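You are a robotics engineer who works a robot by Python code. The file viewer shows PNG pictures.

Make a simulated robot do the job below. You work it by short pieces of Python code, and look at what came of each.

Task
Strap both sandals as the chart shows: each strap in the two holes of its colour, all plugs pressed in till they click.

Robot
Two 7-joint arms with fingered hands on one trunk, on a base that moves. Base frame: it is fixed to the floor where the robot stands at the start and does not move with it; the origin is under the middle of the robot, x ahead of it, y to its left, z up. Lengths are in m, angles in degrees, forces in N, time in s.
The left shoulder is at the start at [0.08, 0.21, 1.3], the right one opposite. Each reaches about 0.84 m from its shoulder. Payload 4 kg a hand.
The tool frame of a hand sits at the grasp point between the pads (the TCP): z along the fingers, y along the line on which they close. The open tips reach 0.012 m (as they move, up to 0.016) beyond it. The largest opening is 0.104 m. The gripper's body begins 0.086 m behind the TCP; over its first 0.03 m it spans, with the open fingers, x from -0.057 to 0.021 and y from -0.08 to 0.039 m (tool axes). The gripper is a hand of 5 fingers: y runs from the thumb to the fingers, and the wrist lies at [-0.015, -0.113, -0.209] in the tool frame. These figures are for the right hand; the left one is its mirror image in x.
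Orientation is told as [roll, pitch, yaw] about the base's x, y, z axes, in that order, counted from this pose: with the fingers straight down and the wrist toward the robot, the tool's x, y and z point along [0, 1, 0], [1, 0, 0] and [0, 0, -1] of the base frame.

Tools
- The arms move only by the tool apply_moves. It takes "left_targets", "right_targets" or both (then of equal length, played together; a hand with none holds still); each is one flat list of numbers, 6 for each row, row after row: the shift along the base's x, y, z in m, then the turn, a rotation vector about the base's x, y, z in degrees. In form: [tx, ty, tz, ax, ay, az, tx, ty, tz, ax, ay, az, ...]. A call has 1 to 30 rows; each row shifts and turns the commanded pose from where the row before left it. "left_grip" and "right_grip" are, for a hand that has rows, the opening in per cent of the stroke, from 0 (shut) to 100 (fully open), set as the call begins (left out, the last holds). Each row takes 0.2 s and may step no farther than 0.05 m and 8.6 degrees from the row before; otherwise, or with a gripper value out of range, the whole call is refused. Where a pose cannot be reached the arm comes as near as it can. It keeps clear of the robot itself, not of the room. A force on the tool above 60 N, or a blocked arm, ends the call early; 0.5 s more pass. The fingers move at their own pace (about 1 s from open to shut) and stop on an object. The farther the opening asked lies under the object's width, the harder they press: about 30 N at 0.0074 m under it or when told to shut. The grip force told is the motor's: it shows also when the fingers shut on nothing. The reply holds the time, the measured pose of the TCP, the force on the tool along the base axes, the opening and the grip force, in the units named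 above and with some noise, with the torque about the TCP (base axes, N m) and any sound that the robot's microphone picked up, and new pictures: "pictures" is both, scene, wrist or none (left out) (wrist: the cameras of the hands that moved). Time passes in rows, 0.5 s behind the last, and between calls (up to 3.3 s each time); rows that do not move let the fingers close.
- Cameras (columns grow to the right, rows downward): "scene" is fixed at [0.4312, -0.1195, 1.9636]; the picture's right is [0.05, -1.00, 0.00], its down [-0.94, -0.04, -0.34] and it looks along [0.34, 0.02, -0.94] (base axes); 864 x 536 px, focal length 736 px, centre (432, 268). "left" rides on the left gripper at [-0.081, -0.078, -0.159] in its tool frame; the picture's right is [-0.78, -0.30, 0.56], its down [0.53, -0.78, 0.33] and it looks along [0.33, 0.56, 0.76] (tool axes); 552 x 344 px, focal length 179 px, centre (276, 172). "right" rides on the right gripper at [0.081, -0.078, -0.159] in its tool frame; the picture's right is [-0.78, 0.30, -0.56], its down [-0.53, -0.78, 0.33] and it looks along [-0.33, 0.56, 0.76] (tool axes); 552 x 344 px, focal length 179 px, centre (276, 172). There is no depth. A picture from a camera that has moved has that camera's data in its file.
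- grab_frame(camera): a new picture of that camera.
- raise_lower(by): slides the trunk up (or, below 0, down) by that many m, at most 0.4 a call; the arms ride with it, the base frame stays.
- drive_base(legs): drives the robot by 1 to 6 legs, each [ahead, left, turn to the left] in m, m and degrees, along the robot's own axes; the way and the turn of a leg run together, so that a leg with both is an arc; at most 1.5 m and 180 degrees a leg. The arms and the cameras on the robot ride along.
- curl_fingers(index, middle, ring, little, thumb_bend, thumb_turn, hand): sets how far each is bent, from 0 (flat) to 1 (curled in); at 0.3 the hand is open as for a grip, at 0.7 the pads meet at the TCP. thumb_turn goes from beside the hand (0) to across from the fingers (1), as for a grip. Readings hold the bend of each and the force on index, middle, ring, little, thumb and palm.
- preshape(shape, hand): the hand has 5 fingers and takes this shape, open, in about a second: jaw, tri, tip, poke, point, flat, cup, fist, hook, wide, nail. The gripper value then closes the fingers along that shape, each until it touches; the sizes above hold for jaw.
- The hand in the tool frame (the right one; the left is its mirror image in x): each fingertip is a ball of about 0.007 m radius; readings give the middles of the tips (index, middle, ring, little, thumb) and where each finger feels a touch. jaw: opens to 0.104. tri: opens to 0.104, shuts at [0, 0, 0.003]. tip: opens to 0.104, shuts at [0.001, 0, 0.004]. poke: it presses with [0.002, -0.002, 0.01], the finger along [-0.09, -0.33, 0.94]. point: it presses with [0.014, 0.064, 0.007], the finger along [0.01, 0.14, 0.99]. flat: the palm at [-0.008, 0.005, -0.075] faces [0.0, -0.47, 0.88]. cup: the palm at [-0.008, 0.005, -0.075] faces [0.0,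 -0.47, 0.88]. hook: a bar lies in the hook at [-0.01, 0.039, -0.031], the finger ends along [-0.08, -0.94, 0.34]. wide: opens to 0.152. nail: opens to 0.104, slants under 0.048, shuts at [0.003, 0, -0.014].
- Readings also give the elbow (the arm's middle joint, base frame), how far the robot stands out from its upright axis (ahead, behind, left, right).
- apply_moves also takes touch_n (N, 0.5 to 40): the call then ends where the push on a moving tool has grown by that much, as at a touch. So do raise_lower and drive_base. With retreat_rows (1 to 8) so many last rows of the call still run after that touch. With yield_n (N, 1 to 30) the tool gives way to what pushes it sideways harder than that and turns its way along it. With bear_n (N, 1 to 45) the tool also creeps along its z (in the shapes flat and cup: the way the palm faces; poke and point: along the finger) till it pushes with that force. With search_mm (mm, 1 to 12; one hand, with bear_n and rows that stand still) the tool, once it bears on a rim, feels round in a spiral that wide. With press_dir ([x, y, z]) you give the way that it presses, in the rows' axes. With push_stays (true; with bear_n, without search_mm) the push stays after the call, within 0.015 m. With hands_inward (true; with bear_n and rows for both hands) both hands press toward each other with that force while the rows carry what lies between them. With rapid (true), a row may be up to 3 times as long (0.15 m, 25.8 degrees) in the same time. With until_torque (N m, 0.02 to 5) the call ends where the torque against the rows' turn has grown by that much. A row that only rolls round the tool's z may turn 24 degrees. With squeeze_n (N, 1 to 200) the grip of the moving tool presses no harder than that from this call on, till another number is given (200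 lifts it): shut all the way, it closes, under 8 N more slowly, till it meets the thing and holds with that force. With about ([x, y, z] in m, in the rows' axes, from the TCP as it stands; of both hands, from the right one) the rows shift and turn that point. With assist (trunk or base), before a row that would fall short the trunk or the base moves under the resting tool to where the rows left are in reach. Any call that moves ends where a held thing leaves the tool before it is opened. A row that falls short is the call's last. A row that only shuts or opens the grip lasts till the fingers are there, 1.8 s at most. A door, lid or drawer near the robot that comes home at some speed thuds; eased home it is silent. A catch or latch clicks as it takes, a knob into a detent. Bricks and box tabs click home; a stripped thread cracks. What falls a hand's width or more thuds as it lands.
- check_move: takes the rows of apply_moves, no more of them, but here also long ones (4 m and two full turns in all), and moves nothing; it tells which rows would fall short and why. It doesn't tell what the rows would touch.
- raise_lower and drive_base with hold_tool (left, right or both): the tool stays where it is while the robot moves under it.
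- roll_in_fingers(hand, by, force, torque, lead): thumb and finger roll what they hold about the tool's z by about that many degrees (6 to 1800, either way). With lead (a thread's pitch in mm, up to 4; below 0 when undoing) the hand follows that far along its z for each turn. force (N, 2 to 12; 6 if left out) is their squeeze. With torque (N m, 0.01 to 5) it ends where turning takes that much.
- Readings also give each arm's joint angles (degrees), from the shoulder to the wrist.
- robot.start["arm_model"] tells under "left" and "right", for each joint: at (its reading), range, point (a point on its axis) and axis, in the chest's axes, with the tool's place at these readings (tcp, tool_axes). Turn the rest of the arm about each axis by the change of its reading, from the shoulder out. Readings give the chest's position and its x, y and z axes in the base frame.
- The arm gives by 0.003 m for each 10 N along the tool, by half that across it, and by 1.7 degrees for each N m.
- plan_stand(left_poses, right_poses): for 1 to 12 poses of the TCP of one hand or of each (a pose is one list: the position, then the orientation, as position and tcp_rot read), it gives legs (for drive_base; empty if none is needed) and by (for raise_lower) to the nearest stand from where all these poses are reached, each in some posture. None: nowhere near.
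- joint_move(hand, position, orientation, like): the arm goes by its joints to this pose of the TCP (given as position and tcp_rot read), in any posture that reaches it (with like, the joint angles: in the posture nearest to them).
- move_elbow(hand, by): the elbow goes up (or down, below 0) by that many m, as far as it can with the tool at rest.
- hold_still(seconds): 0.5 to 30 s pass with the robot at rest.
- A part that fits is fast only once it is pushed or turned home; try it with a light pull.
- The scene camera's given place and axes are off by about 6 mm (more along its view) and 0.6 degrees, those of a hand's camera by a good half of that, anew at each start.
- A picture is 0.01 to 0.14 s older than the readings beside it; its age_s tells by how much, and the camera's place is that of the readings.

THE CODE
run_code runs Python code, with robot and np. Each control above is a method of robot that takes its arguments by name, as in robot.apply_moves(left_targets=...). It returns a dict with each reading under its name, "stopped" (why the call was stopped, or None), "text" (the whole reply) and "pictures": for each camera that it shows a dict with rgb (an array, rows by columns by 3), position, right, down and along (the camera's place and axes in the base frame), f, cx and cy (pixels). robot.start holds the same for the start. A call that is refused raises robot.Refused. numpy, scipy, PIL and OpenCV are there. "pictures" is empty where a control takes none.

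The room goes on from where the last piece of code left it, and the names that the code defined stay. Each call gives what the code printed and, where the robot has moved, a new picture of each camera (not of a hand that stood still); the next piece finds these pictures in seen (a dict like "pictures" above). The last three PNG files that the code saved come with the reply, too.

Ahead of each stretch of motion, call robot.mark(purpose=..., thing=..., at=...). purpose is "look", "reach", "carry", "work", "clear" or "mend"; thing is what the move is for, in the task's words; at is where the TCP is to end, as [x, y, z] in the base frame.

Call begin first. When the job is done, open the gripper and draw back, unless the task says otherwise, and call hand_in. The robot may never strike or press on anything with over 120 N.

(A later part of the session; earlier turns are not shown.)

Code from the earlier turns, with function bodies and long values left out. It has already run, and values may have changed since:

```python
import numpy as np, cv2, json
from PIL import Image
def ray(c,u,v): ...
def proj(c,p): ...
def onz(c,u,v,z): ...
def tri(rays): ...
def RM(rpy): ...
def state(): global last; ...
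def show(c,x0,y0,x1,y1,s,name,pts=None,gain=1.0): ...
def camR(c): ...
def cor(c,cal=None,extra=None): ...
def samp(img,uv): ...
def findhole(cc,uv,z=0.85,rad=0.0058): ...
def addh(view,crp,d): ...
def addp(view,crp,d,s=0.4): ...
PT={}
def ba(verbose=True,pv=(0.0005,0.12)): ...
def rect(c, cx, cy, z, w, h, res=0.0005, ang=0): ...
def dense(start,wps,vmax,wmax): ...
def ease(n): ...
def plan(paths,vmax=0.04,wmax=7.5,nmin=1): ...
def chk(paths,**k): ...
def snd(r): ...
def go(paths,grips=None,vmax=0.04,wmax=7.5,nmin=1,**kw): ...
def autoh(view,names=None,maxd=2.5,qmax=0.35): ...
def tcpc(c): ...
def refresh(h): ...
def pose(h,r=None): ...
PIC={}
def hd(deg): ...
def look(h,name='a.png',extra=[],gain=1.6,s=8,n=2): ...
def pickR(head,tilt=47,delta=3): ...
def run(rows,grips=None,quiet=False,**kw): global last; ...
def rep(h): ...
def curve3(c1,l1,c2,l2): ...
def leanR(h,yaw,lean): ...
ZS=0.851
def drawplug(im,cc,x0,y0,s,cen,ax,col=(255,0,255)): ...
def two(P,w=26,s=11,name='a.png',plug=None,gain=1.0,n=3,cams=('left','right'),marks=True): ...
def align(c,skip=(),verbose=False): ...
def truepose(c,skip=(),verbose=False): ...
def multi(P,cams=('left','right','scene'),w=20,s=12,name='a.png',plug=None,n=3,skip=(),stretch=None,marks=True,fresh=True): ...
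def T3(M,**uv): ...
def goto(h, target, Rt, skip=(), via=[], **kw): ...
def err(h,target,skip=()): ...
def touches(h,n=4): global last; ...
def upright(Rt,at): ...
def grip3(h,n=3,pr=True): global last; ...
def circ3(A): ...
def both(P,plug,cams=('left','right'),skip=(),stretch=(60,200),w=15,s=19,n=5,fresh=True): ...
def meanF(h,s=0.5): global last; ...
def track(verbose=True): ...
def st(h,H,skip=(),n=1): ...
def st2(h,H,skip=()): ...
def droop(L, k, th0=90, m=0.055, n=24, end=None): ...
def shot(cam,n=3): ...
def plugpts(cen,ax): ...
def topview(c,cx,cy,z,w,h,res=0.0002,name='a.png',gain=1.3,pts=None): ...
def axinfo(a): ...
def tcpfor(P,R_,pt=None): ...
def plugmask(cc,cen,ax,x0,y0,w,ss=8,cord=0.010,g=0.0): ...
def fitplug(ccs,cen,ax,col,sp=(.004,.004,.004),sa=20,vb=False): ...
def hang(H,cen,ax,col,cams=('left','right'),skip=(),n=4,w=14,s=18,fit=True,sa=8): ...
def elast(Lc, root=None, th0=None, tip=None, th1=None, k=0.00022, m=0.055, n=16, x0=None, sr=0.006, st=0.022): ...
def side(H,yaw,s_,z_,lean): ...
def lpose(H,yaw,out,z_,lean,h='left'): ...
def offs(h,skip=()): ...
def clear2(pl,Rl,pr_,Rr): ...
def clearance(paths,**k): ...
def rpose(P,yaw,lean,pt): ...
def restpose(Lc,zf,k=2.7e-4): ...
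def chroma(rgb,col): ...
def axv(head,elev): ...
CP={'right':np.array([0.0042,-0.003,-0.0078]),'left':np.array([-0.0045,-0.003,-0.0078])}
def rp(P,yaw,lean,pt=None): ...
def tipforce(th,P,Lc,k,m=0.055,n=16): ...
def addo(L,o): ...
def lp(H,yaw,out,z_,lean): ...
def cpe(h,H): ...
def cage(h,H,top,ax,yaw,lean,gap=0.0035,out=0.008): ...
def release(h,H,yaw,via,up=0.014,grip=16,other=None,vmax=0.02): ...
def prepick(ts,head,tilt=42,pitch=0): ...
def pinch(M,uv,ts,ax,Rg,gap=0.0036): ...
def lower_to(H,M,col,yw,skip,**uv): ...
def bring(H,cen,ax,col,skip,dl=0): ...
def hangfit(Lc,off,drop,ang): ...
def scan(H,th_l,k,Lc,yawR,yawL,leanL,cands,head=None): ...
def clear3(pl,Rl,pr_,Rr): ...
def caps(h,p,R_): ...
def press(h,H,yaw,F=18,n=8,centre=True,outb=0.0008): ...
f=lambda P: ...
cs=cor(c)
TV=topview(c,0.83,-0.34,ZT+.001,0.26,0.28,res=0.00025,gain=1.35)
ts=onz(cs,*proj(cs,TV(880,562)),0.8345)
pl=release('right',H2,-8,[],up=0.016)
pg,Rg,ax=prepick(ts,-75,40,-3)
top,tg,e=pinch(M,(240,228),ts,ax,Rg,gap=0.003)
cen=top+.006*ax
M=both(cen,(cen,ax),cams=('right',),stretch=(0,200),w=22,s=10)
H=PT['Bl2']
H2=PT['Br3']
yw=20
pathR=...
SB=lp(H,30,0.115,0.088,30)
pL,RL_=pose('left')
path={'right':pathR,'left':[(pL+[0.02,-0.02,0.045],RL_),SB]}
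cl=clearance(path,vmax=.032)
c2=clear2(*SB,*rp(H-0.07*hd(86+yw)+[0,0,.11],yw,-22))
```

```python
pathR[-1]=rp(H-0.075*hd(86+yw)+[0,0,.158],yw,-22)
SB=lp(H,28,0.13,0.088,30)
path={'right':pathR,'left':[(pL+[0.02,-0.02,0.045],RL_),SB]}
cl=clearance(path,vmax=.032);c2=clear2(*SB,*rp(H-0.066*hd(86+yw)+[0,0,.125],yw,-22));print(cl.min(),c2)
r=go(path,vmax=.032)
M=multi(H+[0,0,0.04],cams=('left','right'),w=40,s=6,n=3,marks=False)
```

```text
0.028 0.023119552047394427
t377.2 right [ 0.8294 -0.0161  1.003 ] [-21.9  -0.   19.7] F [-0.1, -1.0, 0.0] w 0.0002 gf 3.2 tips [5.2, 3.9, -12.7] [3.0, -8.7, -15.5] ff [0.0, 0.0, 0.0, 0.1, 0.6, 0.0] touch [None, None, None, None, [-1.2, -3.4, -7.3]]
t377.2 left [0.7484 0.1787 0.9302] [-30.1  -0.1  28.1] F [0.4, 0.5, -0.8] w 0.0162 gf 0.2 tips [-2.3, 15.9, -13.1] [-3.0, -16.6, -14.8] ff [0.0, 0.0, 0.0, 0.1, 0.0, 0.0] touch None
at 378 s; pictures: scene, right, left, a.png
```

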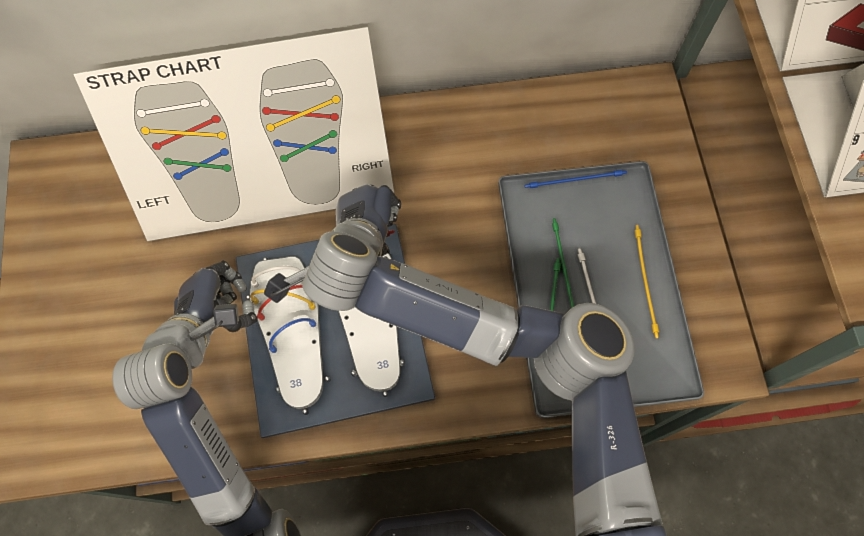

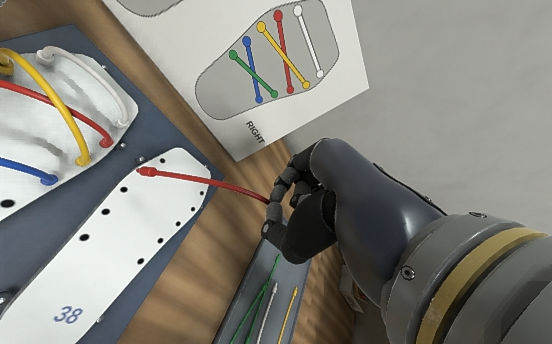

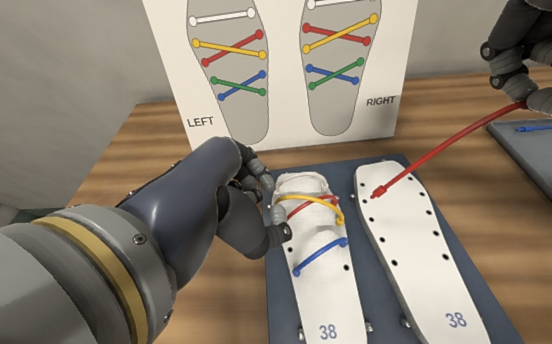

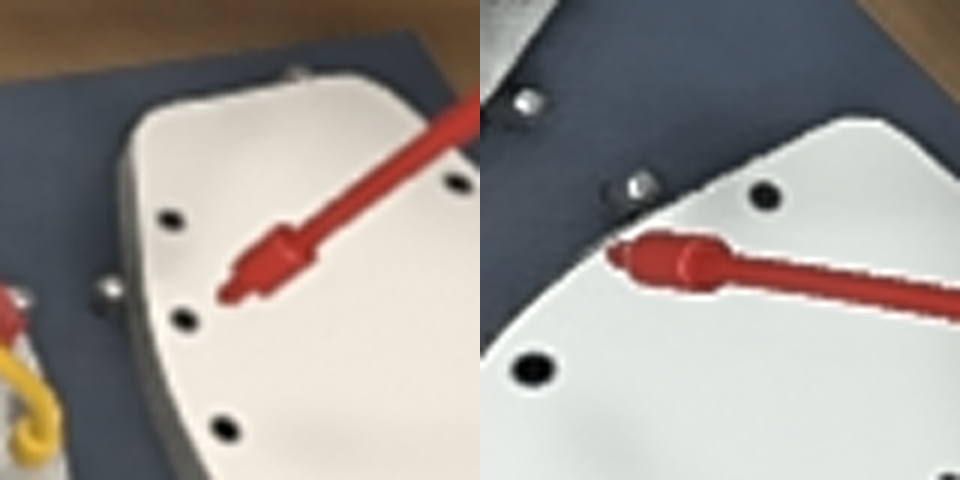

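```python
cen,ax=lower_to(H,M,'red',yw,('Bl2',),left=(272,262),right=(677,262))
if ax[2]<-np.sin(np.radians(66)): cen,ax,M=bring(H,cen,ax,'red',('Bl2',))
pt,Rt=truepose(PIC['right'],('Bl2',));nl=pt+Rt@CP['right'];v=cen-nl;hdg=np.degrees(np.arctan2(v[1],v[0]));print(v,hdg)
th0,kk,Lc=hangfit(0.134,np.linalg.norm(v[:2]),-v[2],np.degrees(np.arcsin(ax[2])))
scan(H,th0+22,kk,Lc,28,-8,6,[(-.075,.113,-22),(-.072,.11,-16),(-.075,.10,-5),(-.08,.093,4),(-.08,.098,4),(-.085,.085,8)],head=hdg+4)
```

```text
grow [-0.78 -0.58] cost 150.0
[0.7876 0.0657 0.9118] heading 112 elev -71 tip-H [-17.4   7.8  45.7]
lower-pinch [-0.0364  0.0755 -0.0978]
t379.0 right [ 0.8465 -0.0242  0.9605] [-21.8   0.   19.7] F [0.4, 0.7, 0.3] w 0.0002 gf 2.7 tips [5.2, 3.9, -12.7] [3.0, -8.7, -15.5] ff [0.0, 0.0, 0.0, 0.0, 0.5, 0.0] touch [None, None, None, None, [-0.5, -3.1, -7.1]]
grow [-0.73 -0.42] cost 224.0
[0.8026 0.0554 0.8652] heading 117 elev -69 tip-H [-3.  -2.5 -0.8] top [ 0.5 -9.3 19.8]
[-0.0385  0.0737 -0.1012] 117.59437954426873
th0,k,dL [9.02 3.58 0.49] [-0.1  0.1 -0.4  0.8  0.2]
-0.075 0.113 -22 tip ang -89.6 M -1.97 F [-0.018  0.042] ratio 0.43 clear -0.033
-0.072 0.11 -16 tip ang -93.2 M -2.12 F [-0.018  0.041] ratio 0.45 clear -0.019
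-0.075 0.1 -5 tip ang -94.5 M -2.16 F [-0.021  0.041] ratio 0.51 clear 0.012
-0.08 0.093 4 tip ang -91.2 M -2.36 F [-0.022  0.037] ratio 0.6 clear 0.041
-0.08 0.098 4 tip ang -87.9 M -2.82 F [-0.018  0.027] ratio 0.68 clear 0.044
-0.085 0.085 8 tip ang -89.5 M -2.12 F [-0.025  0.04 ] ratio 0.63 clear 0.041
at 380 s; pictures: scene, right, a.png
```

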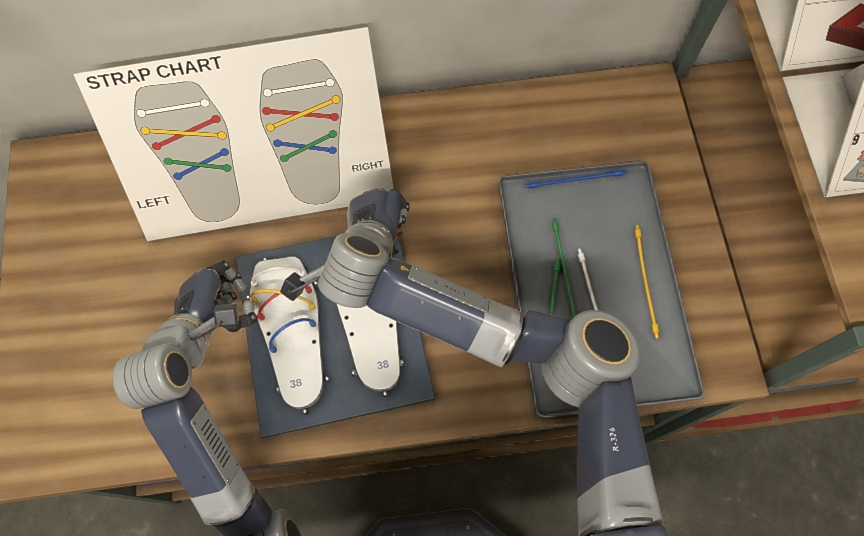

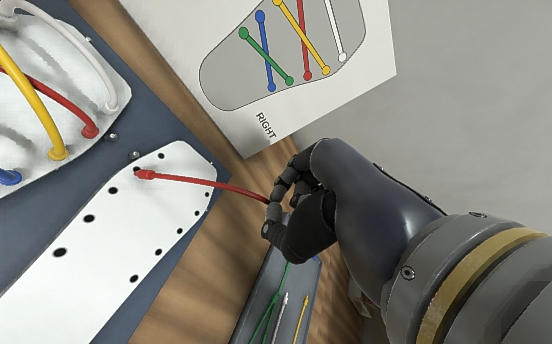

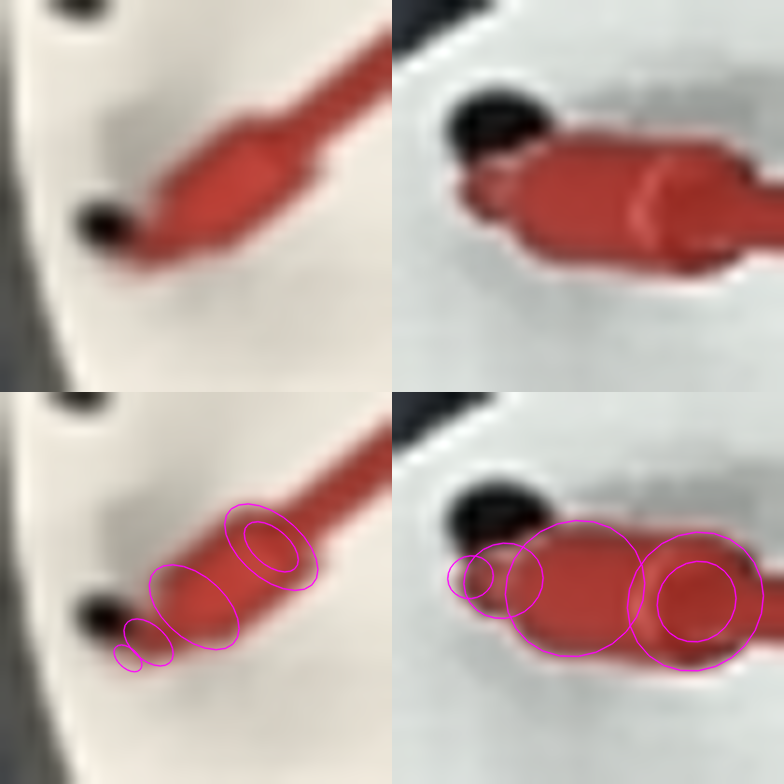

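```python
p0=pose('right')[0]
r=run({'right':[[0.001,0.0008,0.0025,0,0,0],[0.002,0.0016,0,0,0,0]]},quiet=True)
cen,ax,M=hang(H,cen+pose('right')[0]-p0,ax,'red',skip=('Bl2',),s=14)
```

```text
grow [-0.94 -0.62] cost 183.0
[0.8032 0.0547 0.8686] heading 125 elev -68 tip-H [-3.2 -3.3  2.8] top [  1.4 -10.   23.2]
at 381 s; pictures: scene, a.png
```

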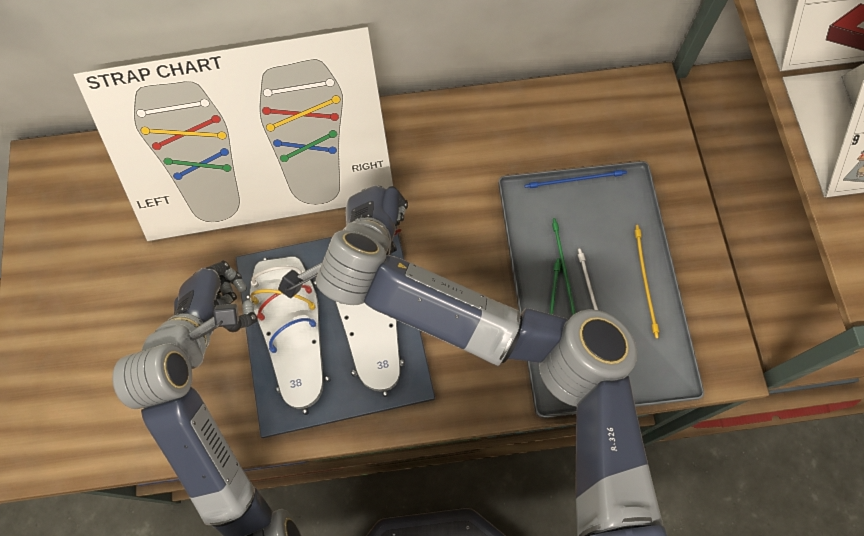

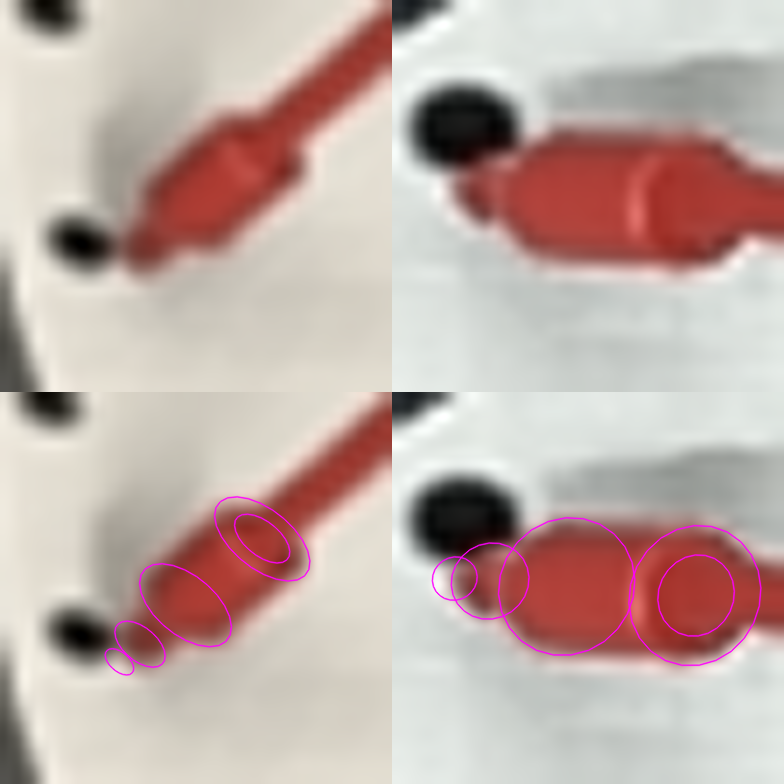

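```python
print('hand moved',((pose('right')[0]-p0)*1000).round(1))
for h in('left','right'):align(PIC[h],('Bl2',),True)
q,e=T3(M,left=(146,250),right=(488,194));print('sphere centre-H',((q-H)*1000).round(1),e)
q2,e=T3(M,left=(255,152),right=(700,200));print('top-H',((q2-H)*1000).round(1),e,np.linalg.norm(q2-q))
for h in('left','right'):print(h,M[h]['position'],ray(M[h],*proj(M[h],q))[1])
```

```text
hand moved [3.3 2.7 2.6]
left 11 holes [ 0.2  0.4 -0.4 -0.9 -0.5 -0. ] rms 0.03
right 9 holes [-2.   0.3  0.2 -0.  -0.5 -0.3] rms 0.03
sphere centre-H [-3.5 -4.   7. ] [0.0001, 0.0001]
top-H [  2.7 -10.4  20. ] [0.0002, 0.0002] 0.01574177882887952
left [0.6727 0.1499 1.1104] [ 0.4275 -0.3067 -0.8504]
right [0.7343 0.0779 1.0783] [ 0.2831 -0.083  -0.9555]
at 381 s; pictures: none, as the robot has not moved
```

```python
p0=pose('right')[0]
r=run({'right':[[0.0016,0.0018,0,0,0,0],[0.0016,0.0018,-0.0008,0,0,0],[0,0,-0.002,0,0,0],[-0.0006,0.001,-0.002,0,0,0]]},quiet=True)
cen,ax,M=hang(H,H+[0.002,-0.003,.0155],axv(122,-74),'red',skip=('Bl2',),s=14)
pt,Rt=truepose(PIC['right'],('Bl2',));nl=pt+Rt@CP['right'];v=H-nl;print(v,np.degrees(np.arctan2(v[1],v[0])),np.linalg.norm(v[:2]))
```

```text
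grow [-1.1  -0.45] cost 233.0
[0.8147 0.0668 0.8651] heading 106 elev -67 tip-H [ 9.9  9.9 -0.6] top [12.3  1.7 19.6]
[-0.0435  0.0739 -0.112 ] 120.4913017906844 0.08578597055221296
at 383 s; pictures: scene, right, a.png
```

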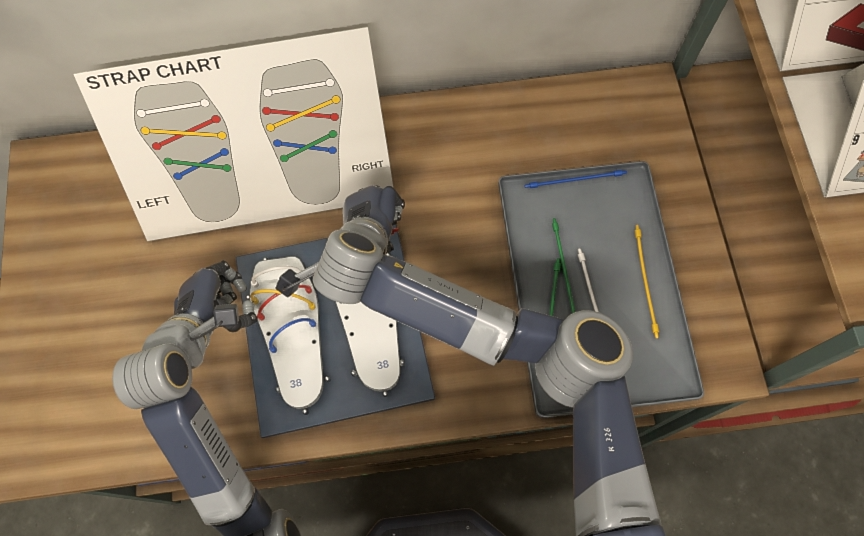

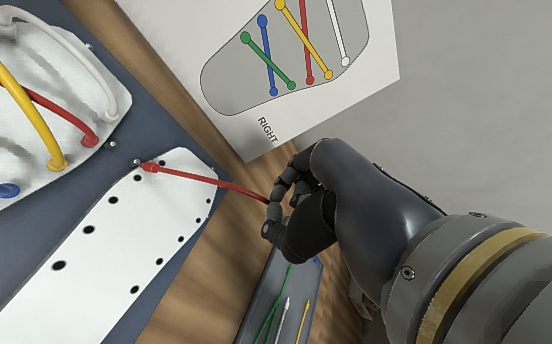

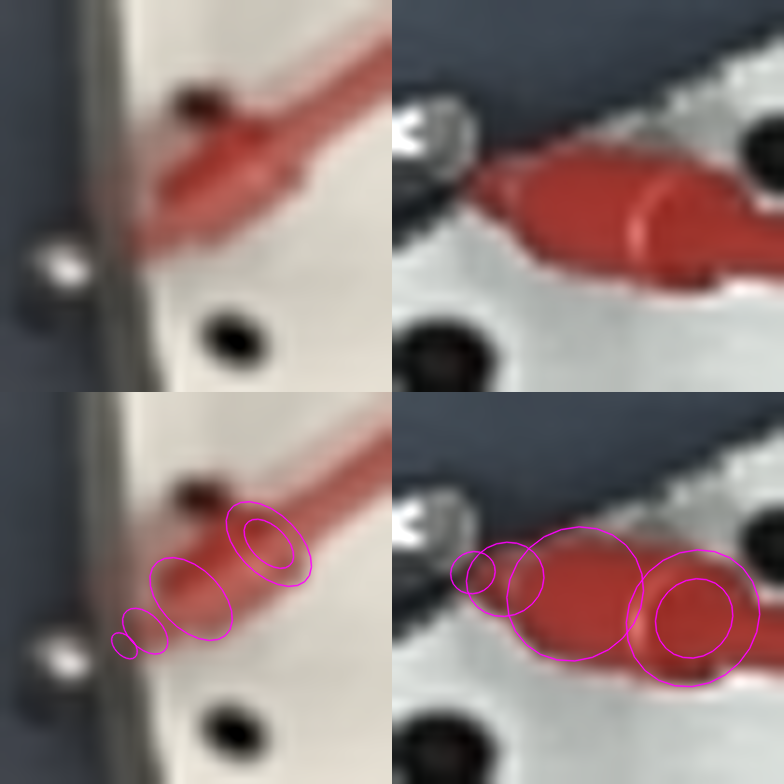

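```python
ims=[]
for i in range(6):
    c_,_=shot('right',1);cq=cor(c_);uv=proj(cq,H+[.005,.003,.012]);x0,y0=int(uv[0])-25,int(uv[1])-25
    a=show(c_,x0,y0,x0+50,y0+50,4,None);b=show(c_,250,175,300,225,4,None,gain=1.8);ims.append(np.vstack([a,b]))
Image.fromarray(np.hstack(ims)).save('a.png')
r=robot.hold_still(seconds=0.5);print(r['t'],r['right_fingertips'][0],r['right_fingertips'][4],r['right_touch'],r['right_finger forces'])
```

```text
383.7 [0.0052, 0.0039, -0.0127] [0.003, -0.0087, -0.0155] [None, None, None, None, [-0.0012, -0.0043, -0.007]] [0.0, 0.0, 0.0, 0.0, 0.5, 0.1]
at 384 s; pictures: scene, a.png
```

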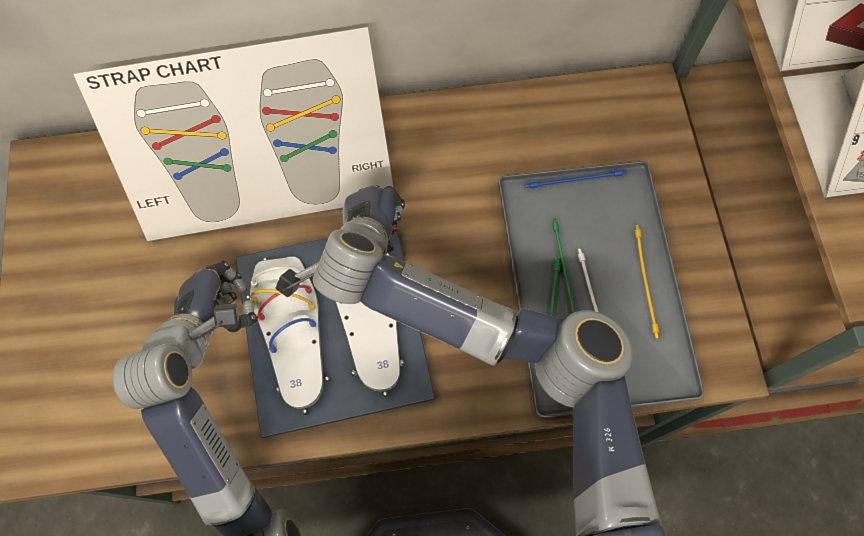

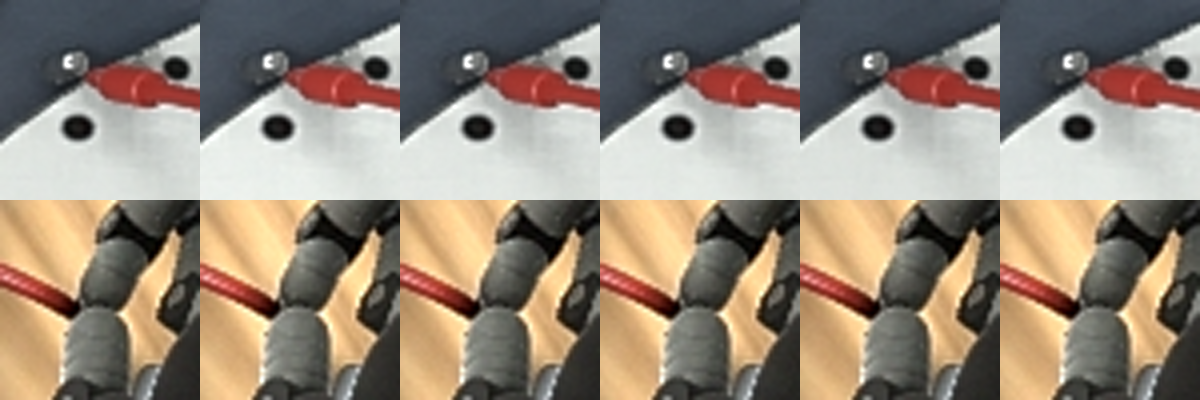

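```python
ims=[]
for i in range(6):
    c_,_=shot('right',1);cq=cor(c_);uv=proj(cq,H+[.005,.003,.012]);x0,y0=int(uv[0])-25,int(uv[1])-25
    ims.append(show(c_,x0,y0,x0+50,y0+50,4,None))
    if i<5:r=robot.hold_still(seconds=0.5);print(r['t'],end=' ')
Image.fromarray(np.hstack(ims)).save('a.png')
```

```text
384.2 384.7 385.2 385.8 386.3
at 386 s; pictures: scene, a.png
```

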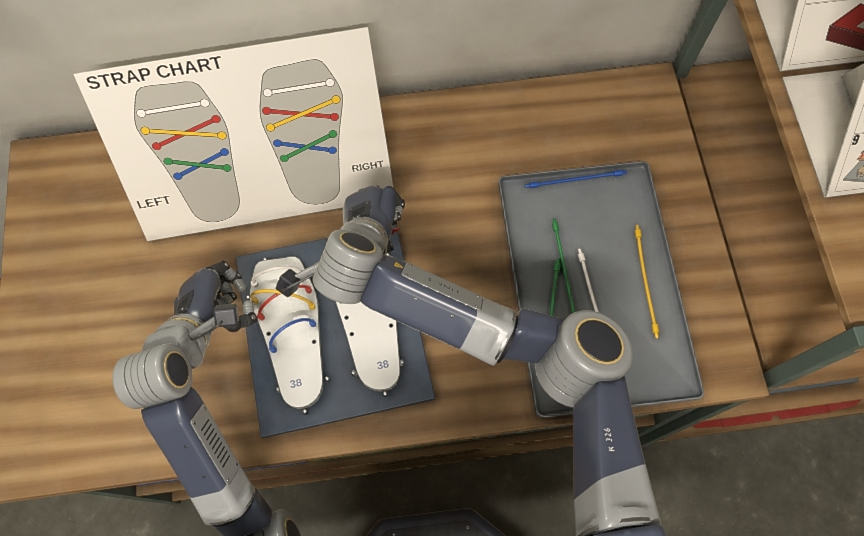

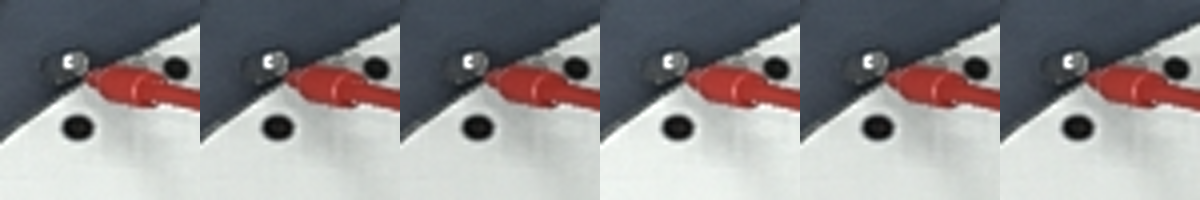

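```python
p0=pose('right')[0];c0=cen.copy()
r=run({'right':[[0,0,0.002,0,0,0],[-0.001,-0.001,0.002,0,0,0],[-0.002,-0.002,0.001,0,0,0],[-0.0025,-0.0025,0,0,0,0],[-0.002,-0.002,0,0,0,0],[-0.0012,-0.0012,0,0,0,0],[-0.0005,-0.0005,0,0,0,0]]+[[0]*6]*4},quiet=True)
cen,ax,M=hang(H,c0+pose('right')[0]-p0,ax,'red',skip=('Bl2',),s=14,n=2)
r=robot.hold_still(seconds=0.7)
cen,ax,M=hang(H,cen,ax,'red',skip=('Bl2',),s=14,n=3)
```

```text
grow [-0.87 -0.55] cost 127.0
[0.8027 0.054  0.8689] heading 113 elev -71 tip-H [-2.5 -4.   2.8] top [  0.4 -10.7  23.6]
grow [-0.87 -0.53] cost 115.0
[0.8016 0.0529 0.8681] heading 114 elev -73 tip-H [-3.3 -5.8  1.8] top [ -0.7 -11.6  22.9]
at 389 s; pictures: scene, right, a.png
```

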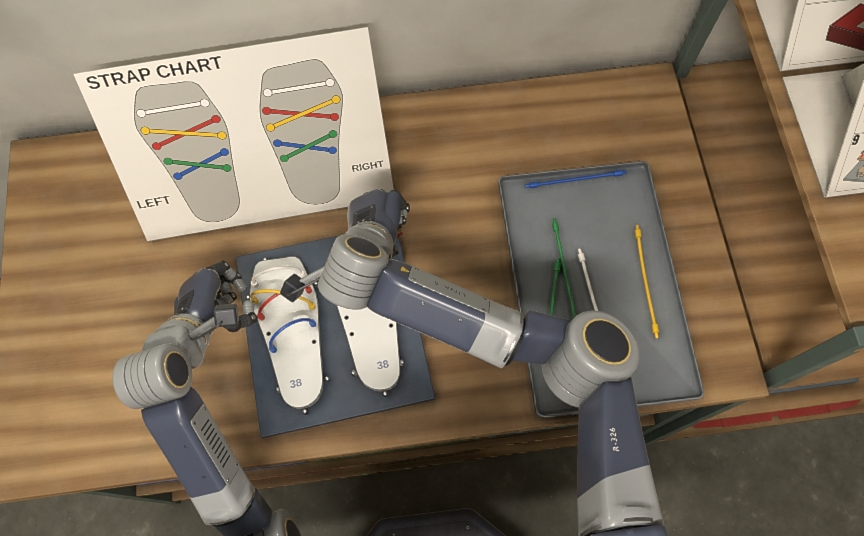

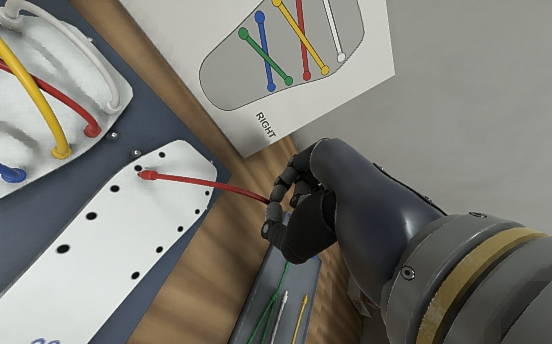

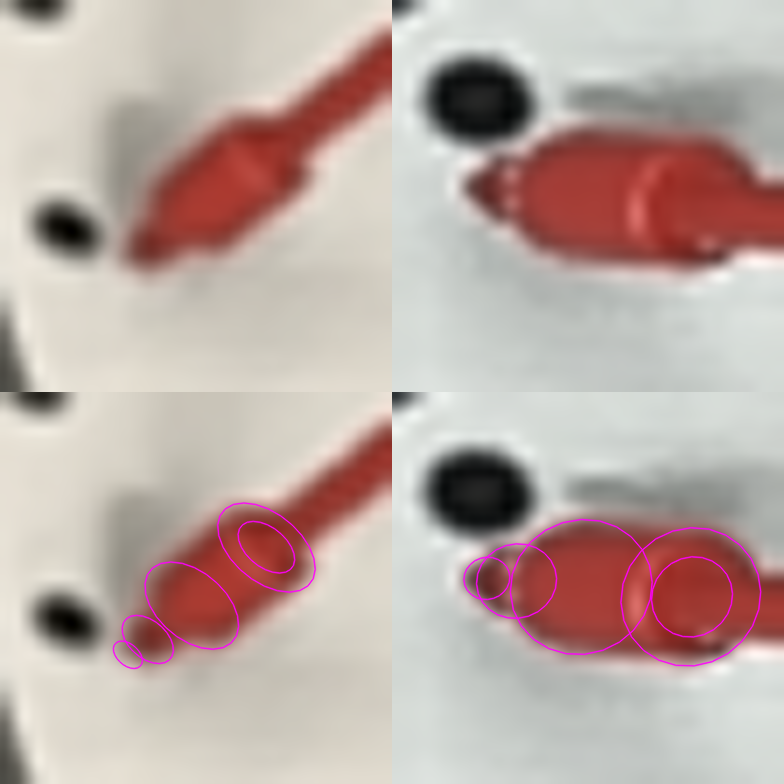

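```python
def tip_quick(cen,ax,col,skip):
    c_,_=shot('right',1);cc=align(c_,skip);c2,a2=fitplug([cc],cen,ax,col,sp=(.004,.004,.0001),sa=2);return c2,a2
S_=[]
for dt in(.5,.65,.55,.8,.6,.7,.5):
    r=robot.hold_still(seconds=dt);c2,a2=tip_quick(cen,ax,'red',('Bl2',));S_.append(c2);print(r['t'],((c2+.016*ax-H)*1000).round(1))
```

```text
389.7 [-3.8 -6.2  1.8]
390.4 [-4.3 -6.5  1.8]
391.0 [-4.4 -6.6  1.8]
391.8 [-4.5 -6.7  1.8]
392.4 [-4.6 -6.7  1.8]
393.1 [-4.6 -6.7  1.8]
393.6 [-4.7 -6.7  1.8]
at 394 s; pictures: scene
```

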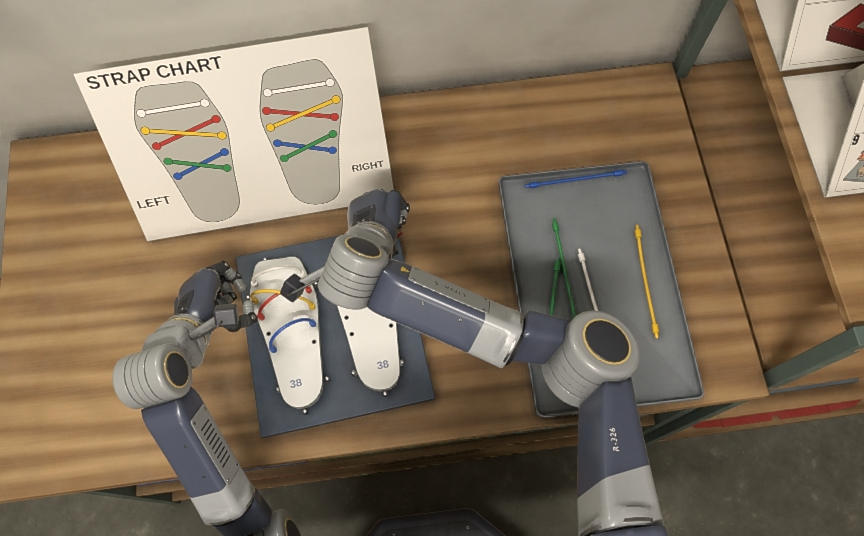

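```python
p0=pose('right')[0];c0=c2.copy()
r=run({'right':[[0.0005,0.0005,0.002,0,0,0],[0.0016,0.002,0.0005,0,0,0],[0.0016,0.002,0,0,0,0],[0.0008,0.0012,0,0,0,0]]},quiet=True)
r=robot.hold_still(seconds=2.0)
refresh('right');print('hand moved',((pose('right')[0]-p0)*1000).round(1))
cen,ax,M=hang(H,c0+pose('right')[0]-p0,ax,'red',skip=('Bl2',),s=14,n=4)
```

```text
hand moved [4.2 5.3 1.6]
grow [-0.86 -0.52] cost 168.0
[0.8021 0.056  0.8706] heading 120 elev -70 tip-H [-3.7 -2.1  4.6] top [ 0.1 -8.7 25.3]
at 397 s; pictures: scene, right, a.png
```

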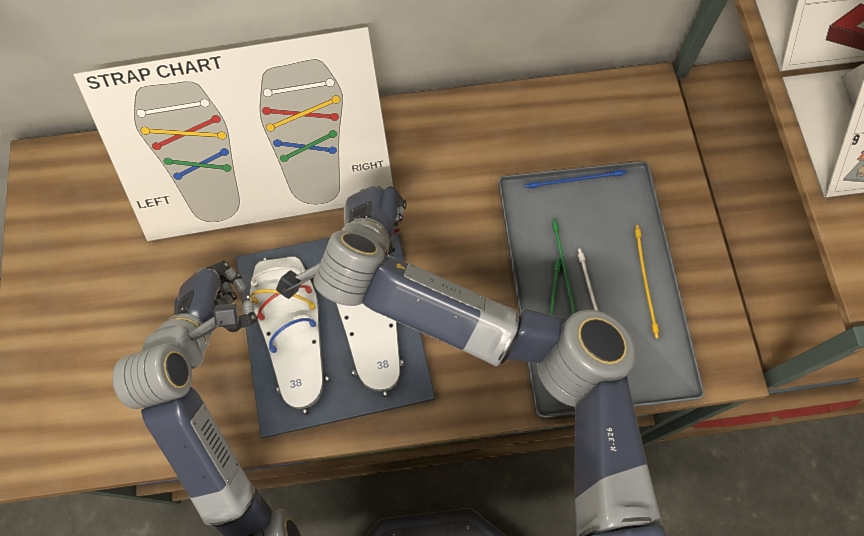

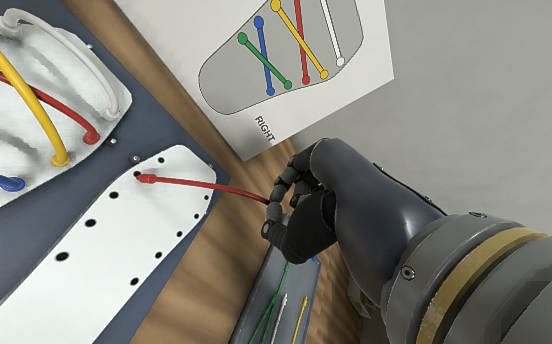

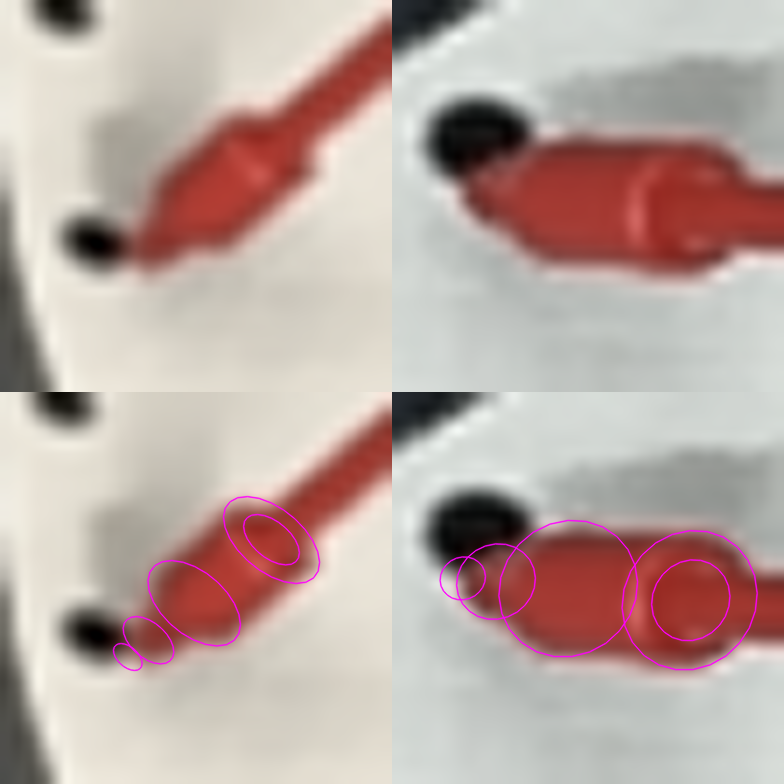

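```python
r=run({'right':[[0.0017,0.0012,-0.0005,0,0,0],[0.0017,0.0012,-0.001,0,0,0],[0,0,-0.002,0,0,0],[0,0,-0.0025,0,0,0],[-0.0015,0.0026,-0.0012,0,0,0],[-0.002,0.0035,-0.001,0,0,0],[-0.0015,0.0026,-0.0005,0,0,0]]},quiet=True)
cen,ax,M=hang(H,H+[0.001,-0.001,.016],axv(120,-85),'red',skip=('Bl2',),s=14,sa=12)
pt,Rt=truepose(PIC['right'],('Bl2',));nl=pt+Rt@CP['right'];v=H-nl;print(v,np.degrees(np.arctan2(v[1],v[0])),np.linalg.norm(v[:2]))
```

```text
grow [-0.56 -0.41] cost 126.0
[0.7979 0.0681 0.862 ] heading 126 elev -66 tip-H [-8.9 10.5 -3.6] top [-3.7  3.3 16.5]
[-0.0378  0.0654 -0.1115] 120.00929050001707 0.07550267433724625
at 399 s; pictures: scene, right, a.png
```

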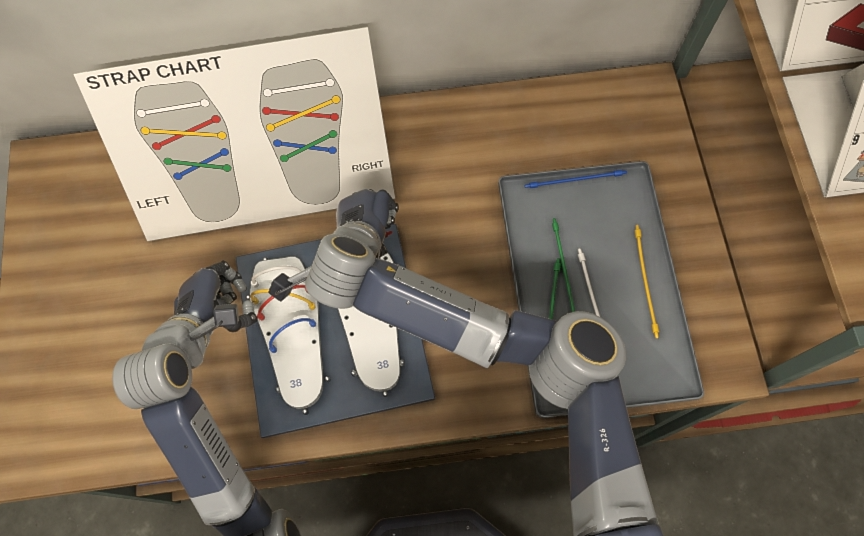

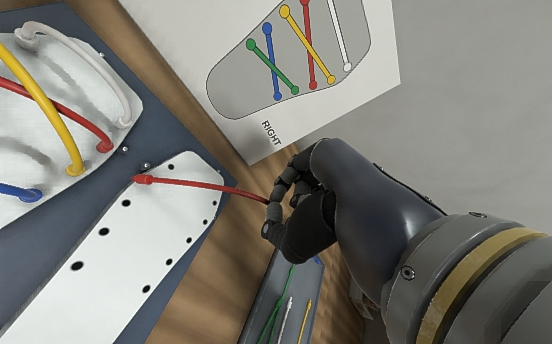

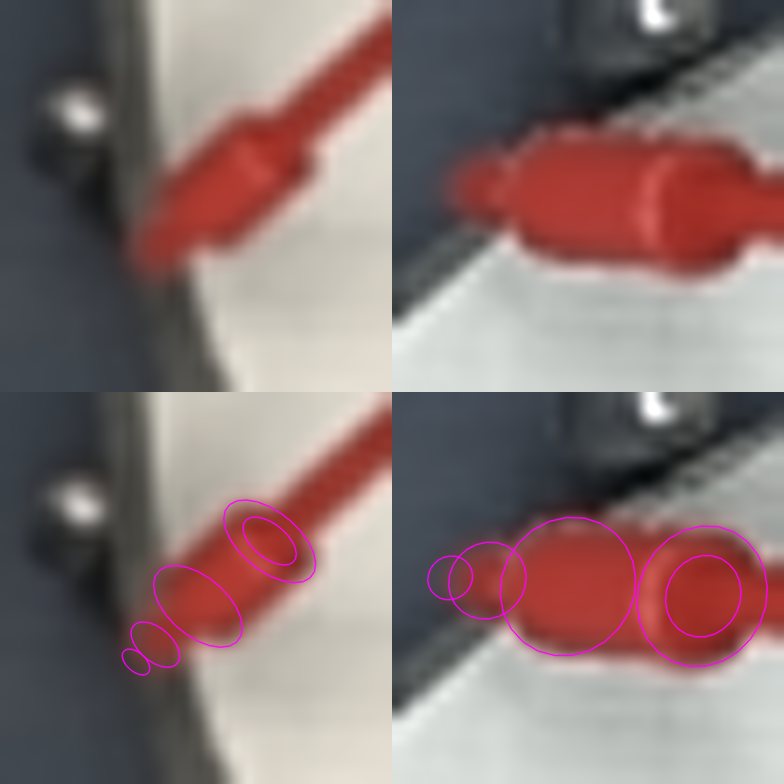

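```python
robot.mark(purpose='mend',thing='red strap lower plug (skidded past inner hole 2)',at=(pose('right')[0]+[.008,-.011,.007]).tolist())
p0=pose('right')[0];c0=cen.copy()
r=run({'right':[[0.0005,-0.0005,0.003,0,0,0],[0.001,-0.0015,0.003,0,0,0],[0.002,-0.003,0.001,0,0,0],[0.0025,-0.003,0,0,0,0],[0.0015,-0.002,0,0,0,0],[0.0007,-0.001,0,0,0,0]]},quiet=True)
r=robot.hold_still(seconds=2.0)
refresh('right');print('hand moved',((pose('right')[0]-p0)*1000).round(1))
cen,ax,M=hang(H,c0+pose('right')[0]-p0,ax,'red',skip=('Bl2',),s=14,n=4)
pt,Rt=truepose(PIC['right'],('Bl2',));nl=pt+Rt@CP['right'];v=H-nl;print(v,np.degrees(np.arctan2(v[1],v[0])),np.linalg.norm(v[:2]))
```

```text
hand moved [  8.9 -11.4   7.5]
grow [-0.83 -0.47] cost 106.0
[0.8092 0.0547 0.8673] heading 117 elev -75 tip-H [ 4.3 -4.4  0.8] top [ 6.9 -9.5 22.1]
[-0.0461  0.0767 -0.1189] 121.01801841591173 0.08951382909741266
at 403 s; pictures: scene, right, a.png
```

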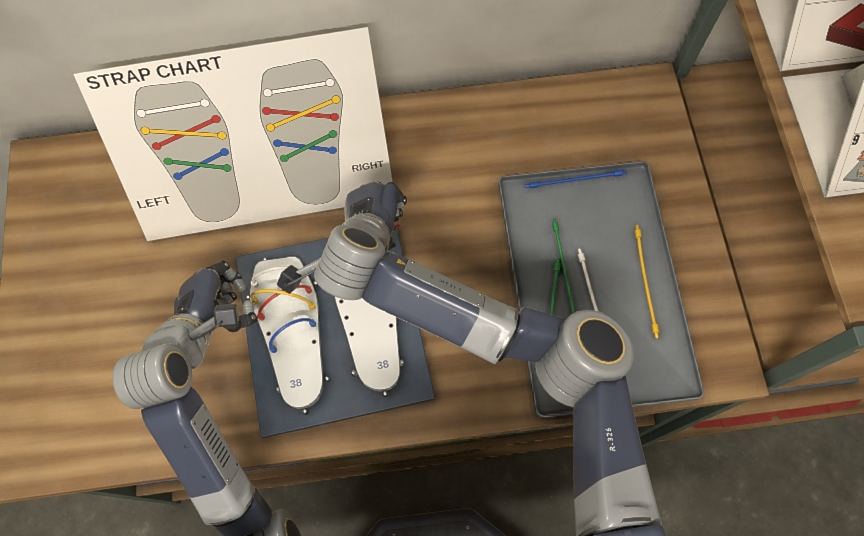

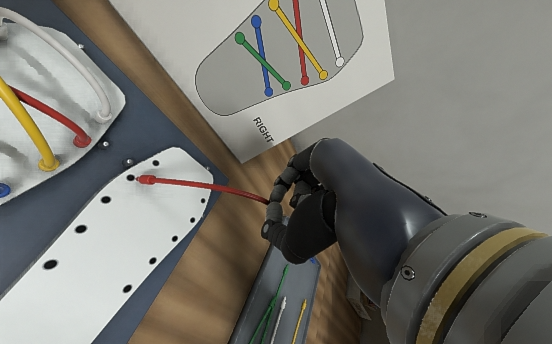

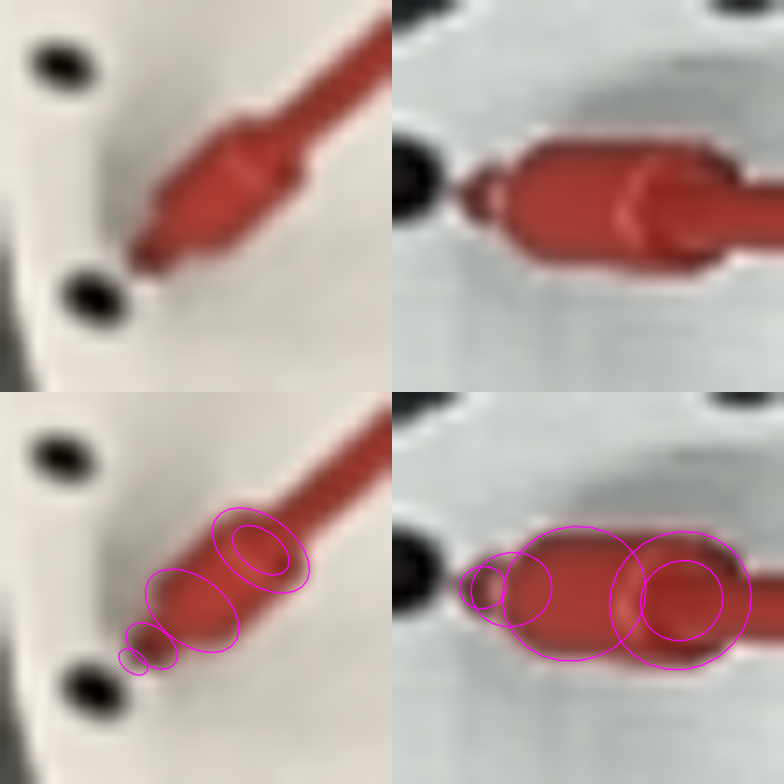

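```python
r=run({'right':[[-0.0016,0.0017,-0.0003,0,0,0],[-0.0015,0.0016,-0.001,0,0,0],[0,0,-0.0015,0,0,0],[0,0,-0.0015,0,0,0],[0,0,-0.0015,0,0,0],[0]*6]},quiet=True)
cen,ax,M=hang(H,H+[0.002,-0.003,.015],axv(120,-78),'red',skip=('Bl2',),s=14,sa=12)
pt,Rt=truepose(PIC['right'],('Bl2',));nl=pt+Rt@CP['right'];v=H-nl;print(v,np.degrees(np.arctan2(v[1],v[0])),np.linalg.norm(v[:2]))
```

```text
grow [-0.76 -0.2 ] cost 206.0
[0.8029 0.059  0.8581] heading 121 elev -71 tip-H [-2.8  0.6 -8. ] top [ 0.9 -5.6 12.7]
[-0.0429  0.0734 -0.1128] 120.31276487057953 0.08504469692499636
at 406 s; pictures: scene, right, a.png
```

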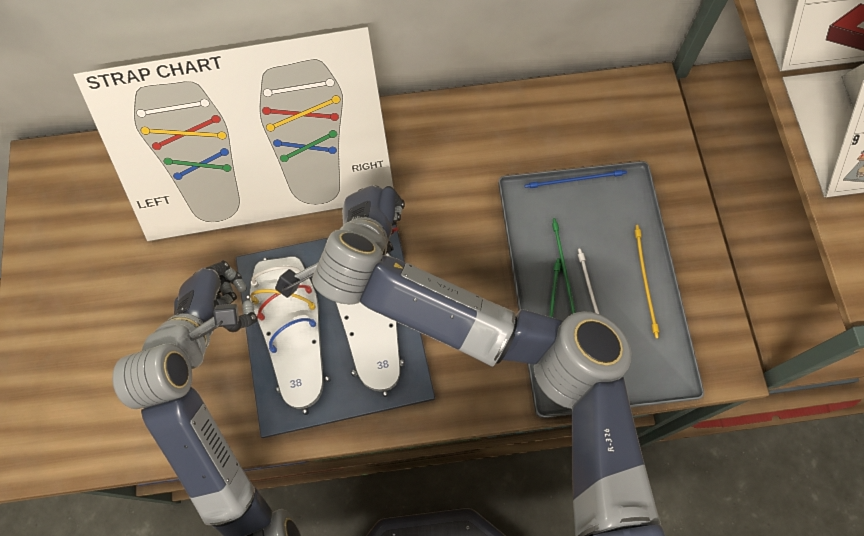

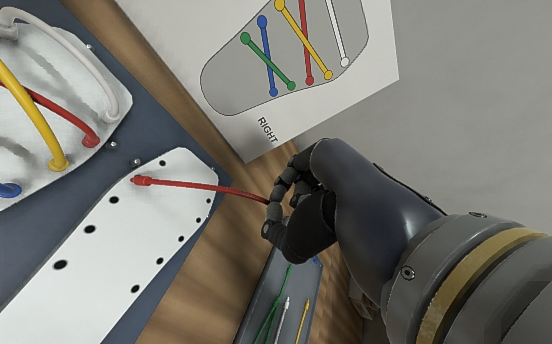

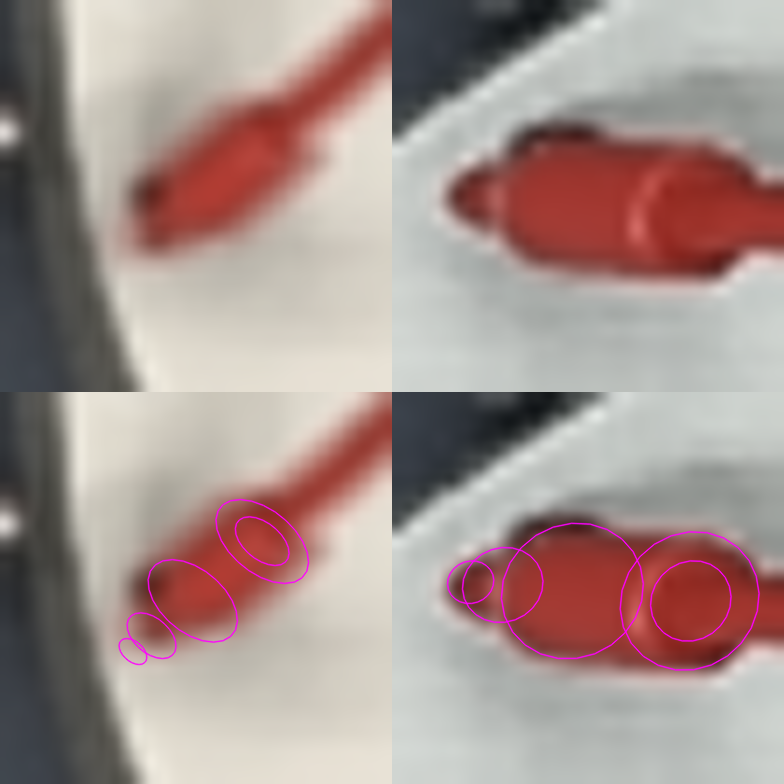

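```python
def tip_px(cc,cen,ax,col):
    uv=proj(cc,cen+.012*ax);d=proj(cc,cen+.016*ax)-proj(cc,cen);d/=np.linalg.norm(d);w=12;x0,y0=int(uv[0])-w,int(uv[1])-w
    im=cv2.resize(np.ascontiguousarray(cc['rgb'][y0:y0+2*w,x0:x0+2*w]),None,fx=8,fy=8,interpolation=cv2.INTER_CUBIC)
    m=(chroma(im,col)>.25).astype(np.uint8);n_,lab=cv2.connectedComponents(m)
    q=np.round((proj(cc,cen+.006*ax)-[x0,y0])*8).astype(int);k=lab[np.clip(q[1],0,16*w-1),np.clip(q[0],0,16*w-1)]
    ys,xs=np.nonzero(lab==k if k else m);P=(np.c_[xs,ys]+.5)/8+[x0,y0];s_=P@d;rp_=cc['f']*.0022/((cen-cc['position'])@cc['along'])
    sel=P[s_>s_.max()-rp_];nrm=np.array([-d[1],d[0]]);return d*(s_.max()-rp_)+nrm*(sel@nrm).mean()
def tips(M,cen,ax,col,H,zs=(0.0026,0.005,0.008)):
    U={h:tip_px(M[h],cen,ax,col) for h in('left','right')}
    for z_ in zs:print('  sphere centre if z=%.1f:'%(z_*1e3),{h:((onz(M[h],*U[h],ZS+z_)-H)[:2]*1000).round(1).tolist() for h in U})
    q,e=tri([ray(M[h],*U[h]) for h in U]);print('  stereo',((q-H)*1000).round(1),e);return q,U
q,U=tips(M,cen,ax,'red',H,zs=(.0026,))
p0=pose('right')[0];c0=cen.copy()
r=run({'right':[[0.0005,0,0.003,0,0,0],[0.0015,-0.0005,0.003,0,0,0],[0.002,-0.0008,0.0005,0,0,0],[0.001,-0.0005,0,0,0,0]]},quiet=True)
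r=robot.hold_still(seconds=2.0)
refresh('right');print('hand moved',((pose('right')[0]-p0)*1000).round(1))
cen,ax,M=hang(H,H+[0.003,-0.005,.018],ax,'red',skip=('Bl2',),s=14,n=4)
q,U=tips(M,cen,ax,'red',H)
pt,Rt=truepose(PIC['right'],('Bl2',));nl=pt+Rt@CP['right'];v=H-nl;print(v,np.degrees(np.arctan2(v[1],v[0])),np.linalg.norm(v[:2]))
```

```text
sphere centre if z=2.6: {'left': [-4.1, 1.8], 'right': [-5.8, 1.0]}
  stereo [-5.5  1.7  3.9] [0.0009, 0.0009]
hand moved [ 5.2 -3.1  7.1]
grow [-0.9  -0.56] cost 105.0
[0.81   0.0551 0.8681] heading 122 elev -73 tip-H [ 4.5 -3.8  1.8] top [ 7.8 -9.2 22.9]
  sphere centre if z=2.6: {'left': [6.5, -5.4], 'right': [4.8, -4.3]}
  sphere centre if z=5.0: {'left': [5.2, -4.5], 'right': [4.1, -4.1]}
  sphere centre if z=8.0: {'left': [3.6, -3.4], 'right': [3.2, -3.8]}
  stereo [ 3.4 -3.6  8. ] [0.0003, 0.0003]
[-0.048   0.0757 -0.119 ] 122.40598430929776 0.08961935462205287
at 409 s; pictures: scene, right, a.png
```

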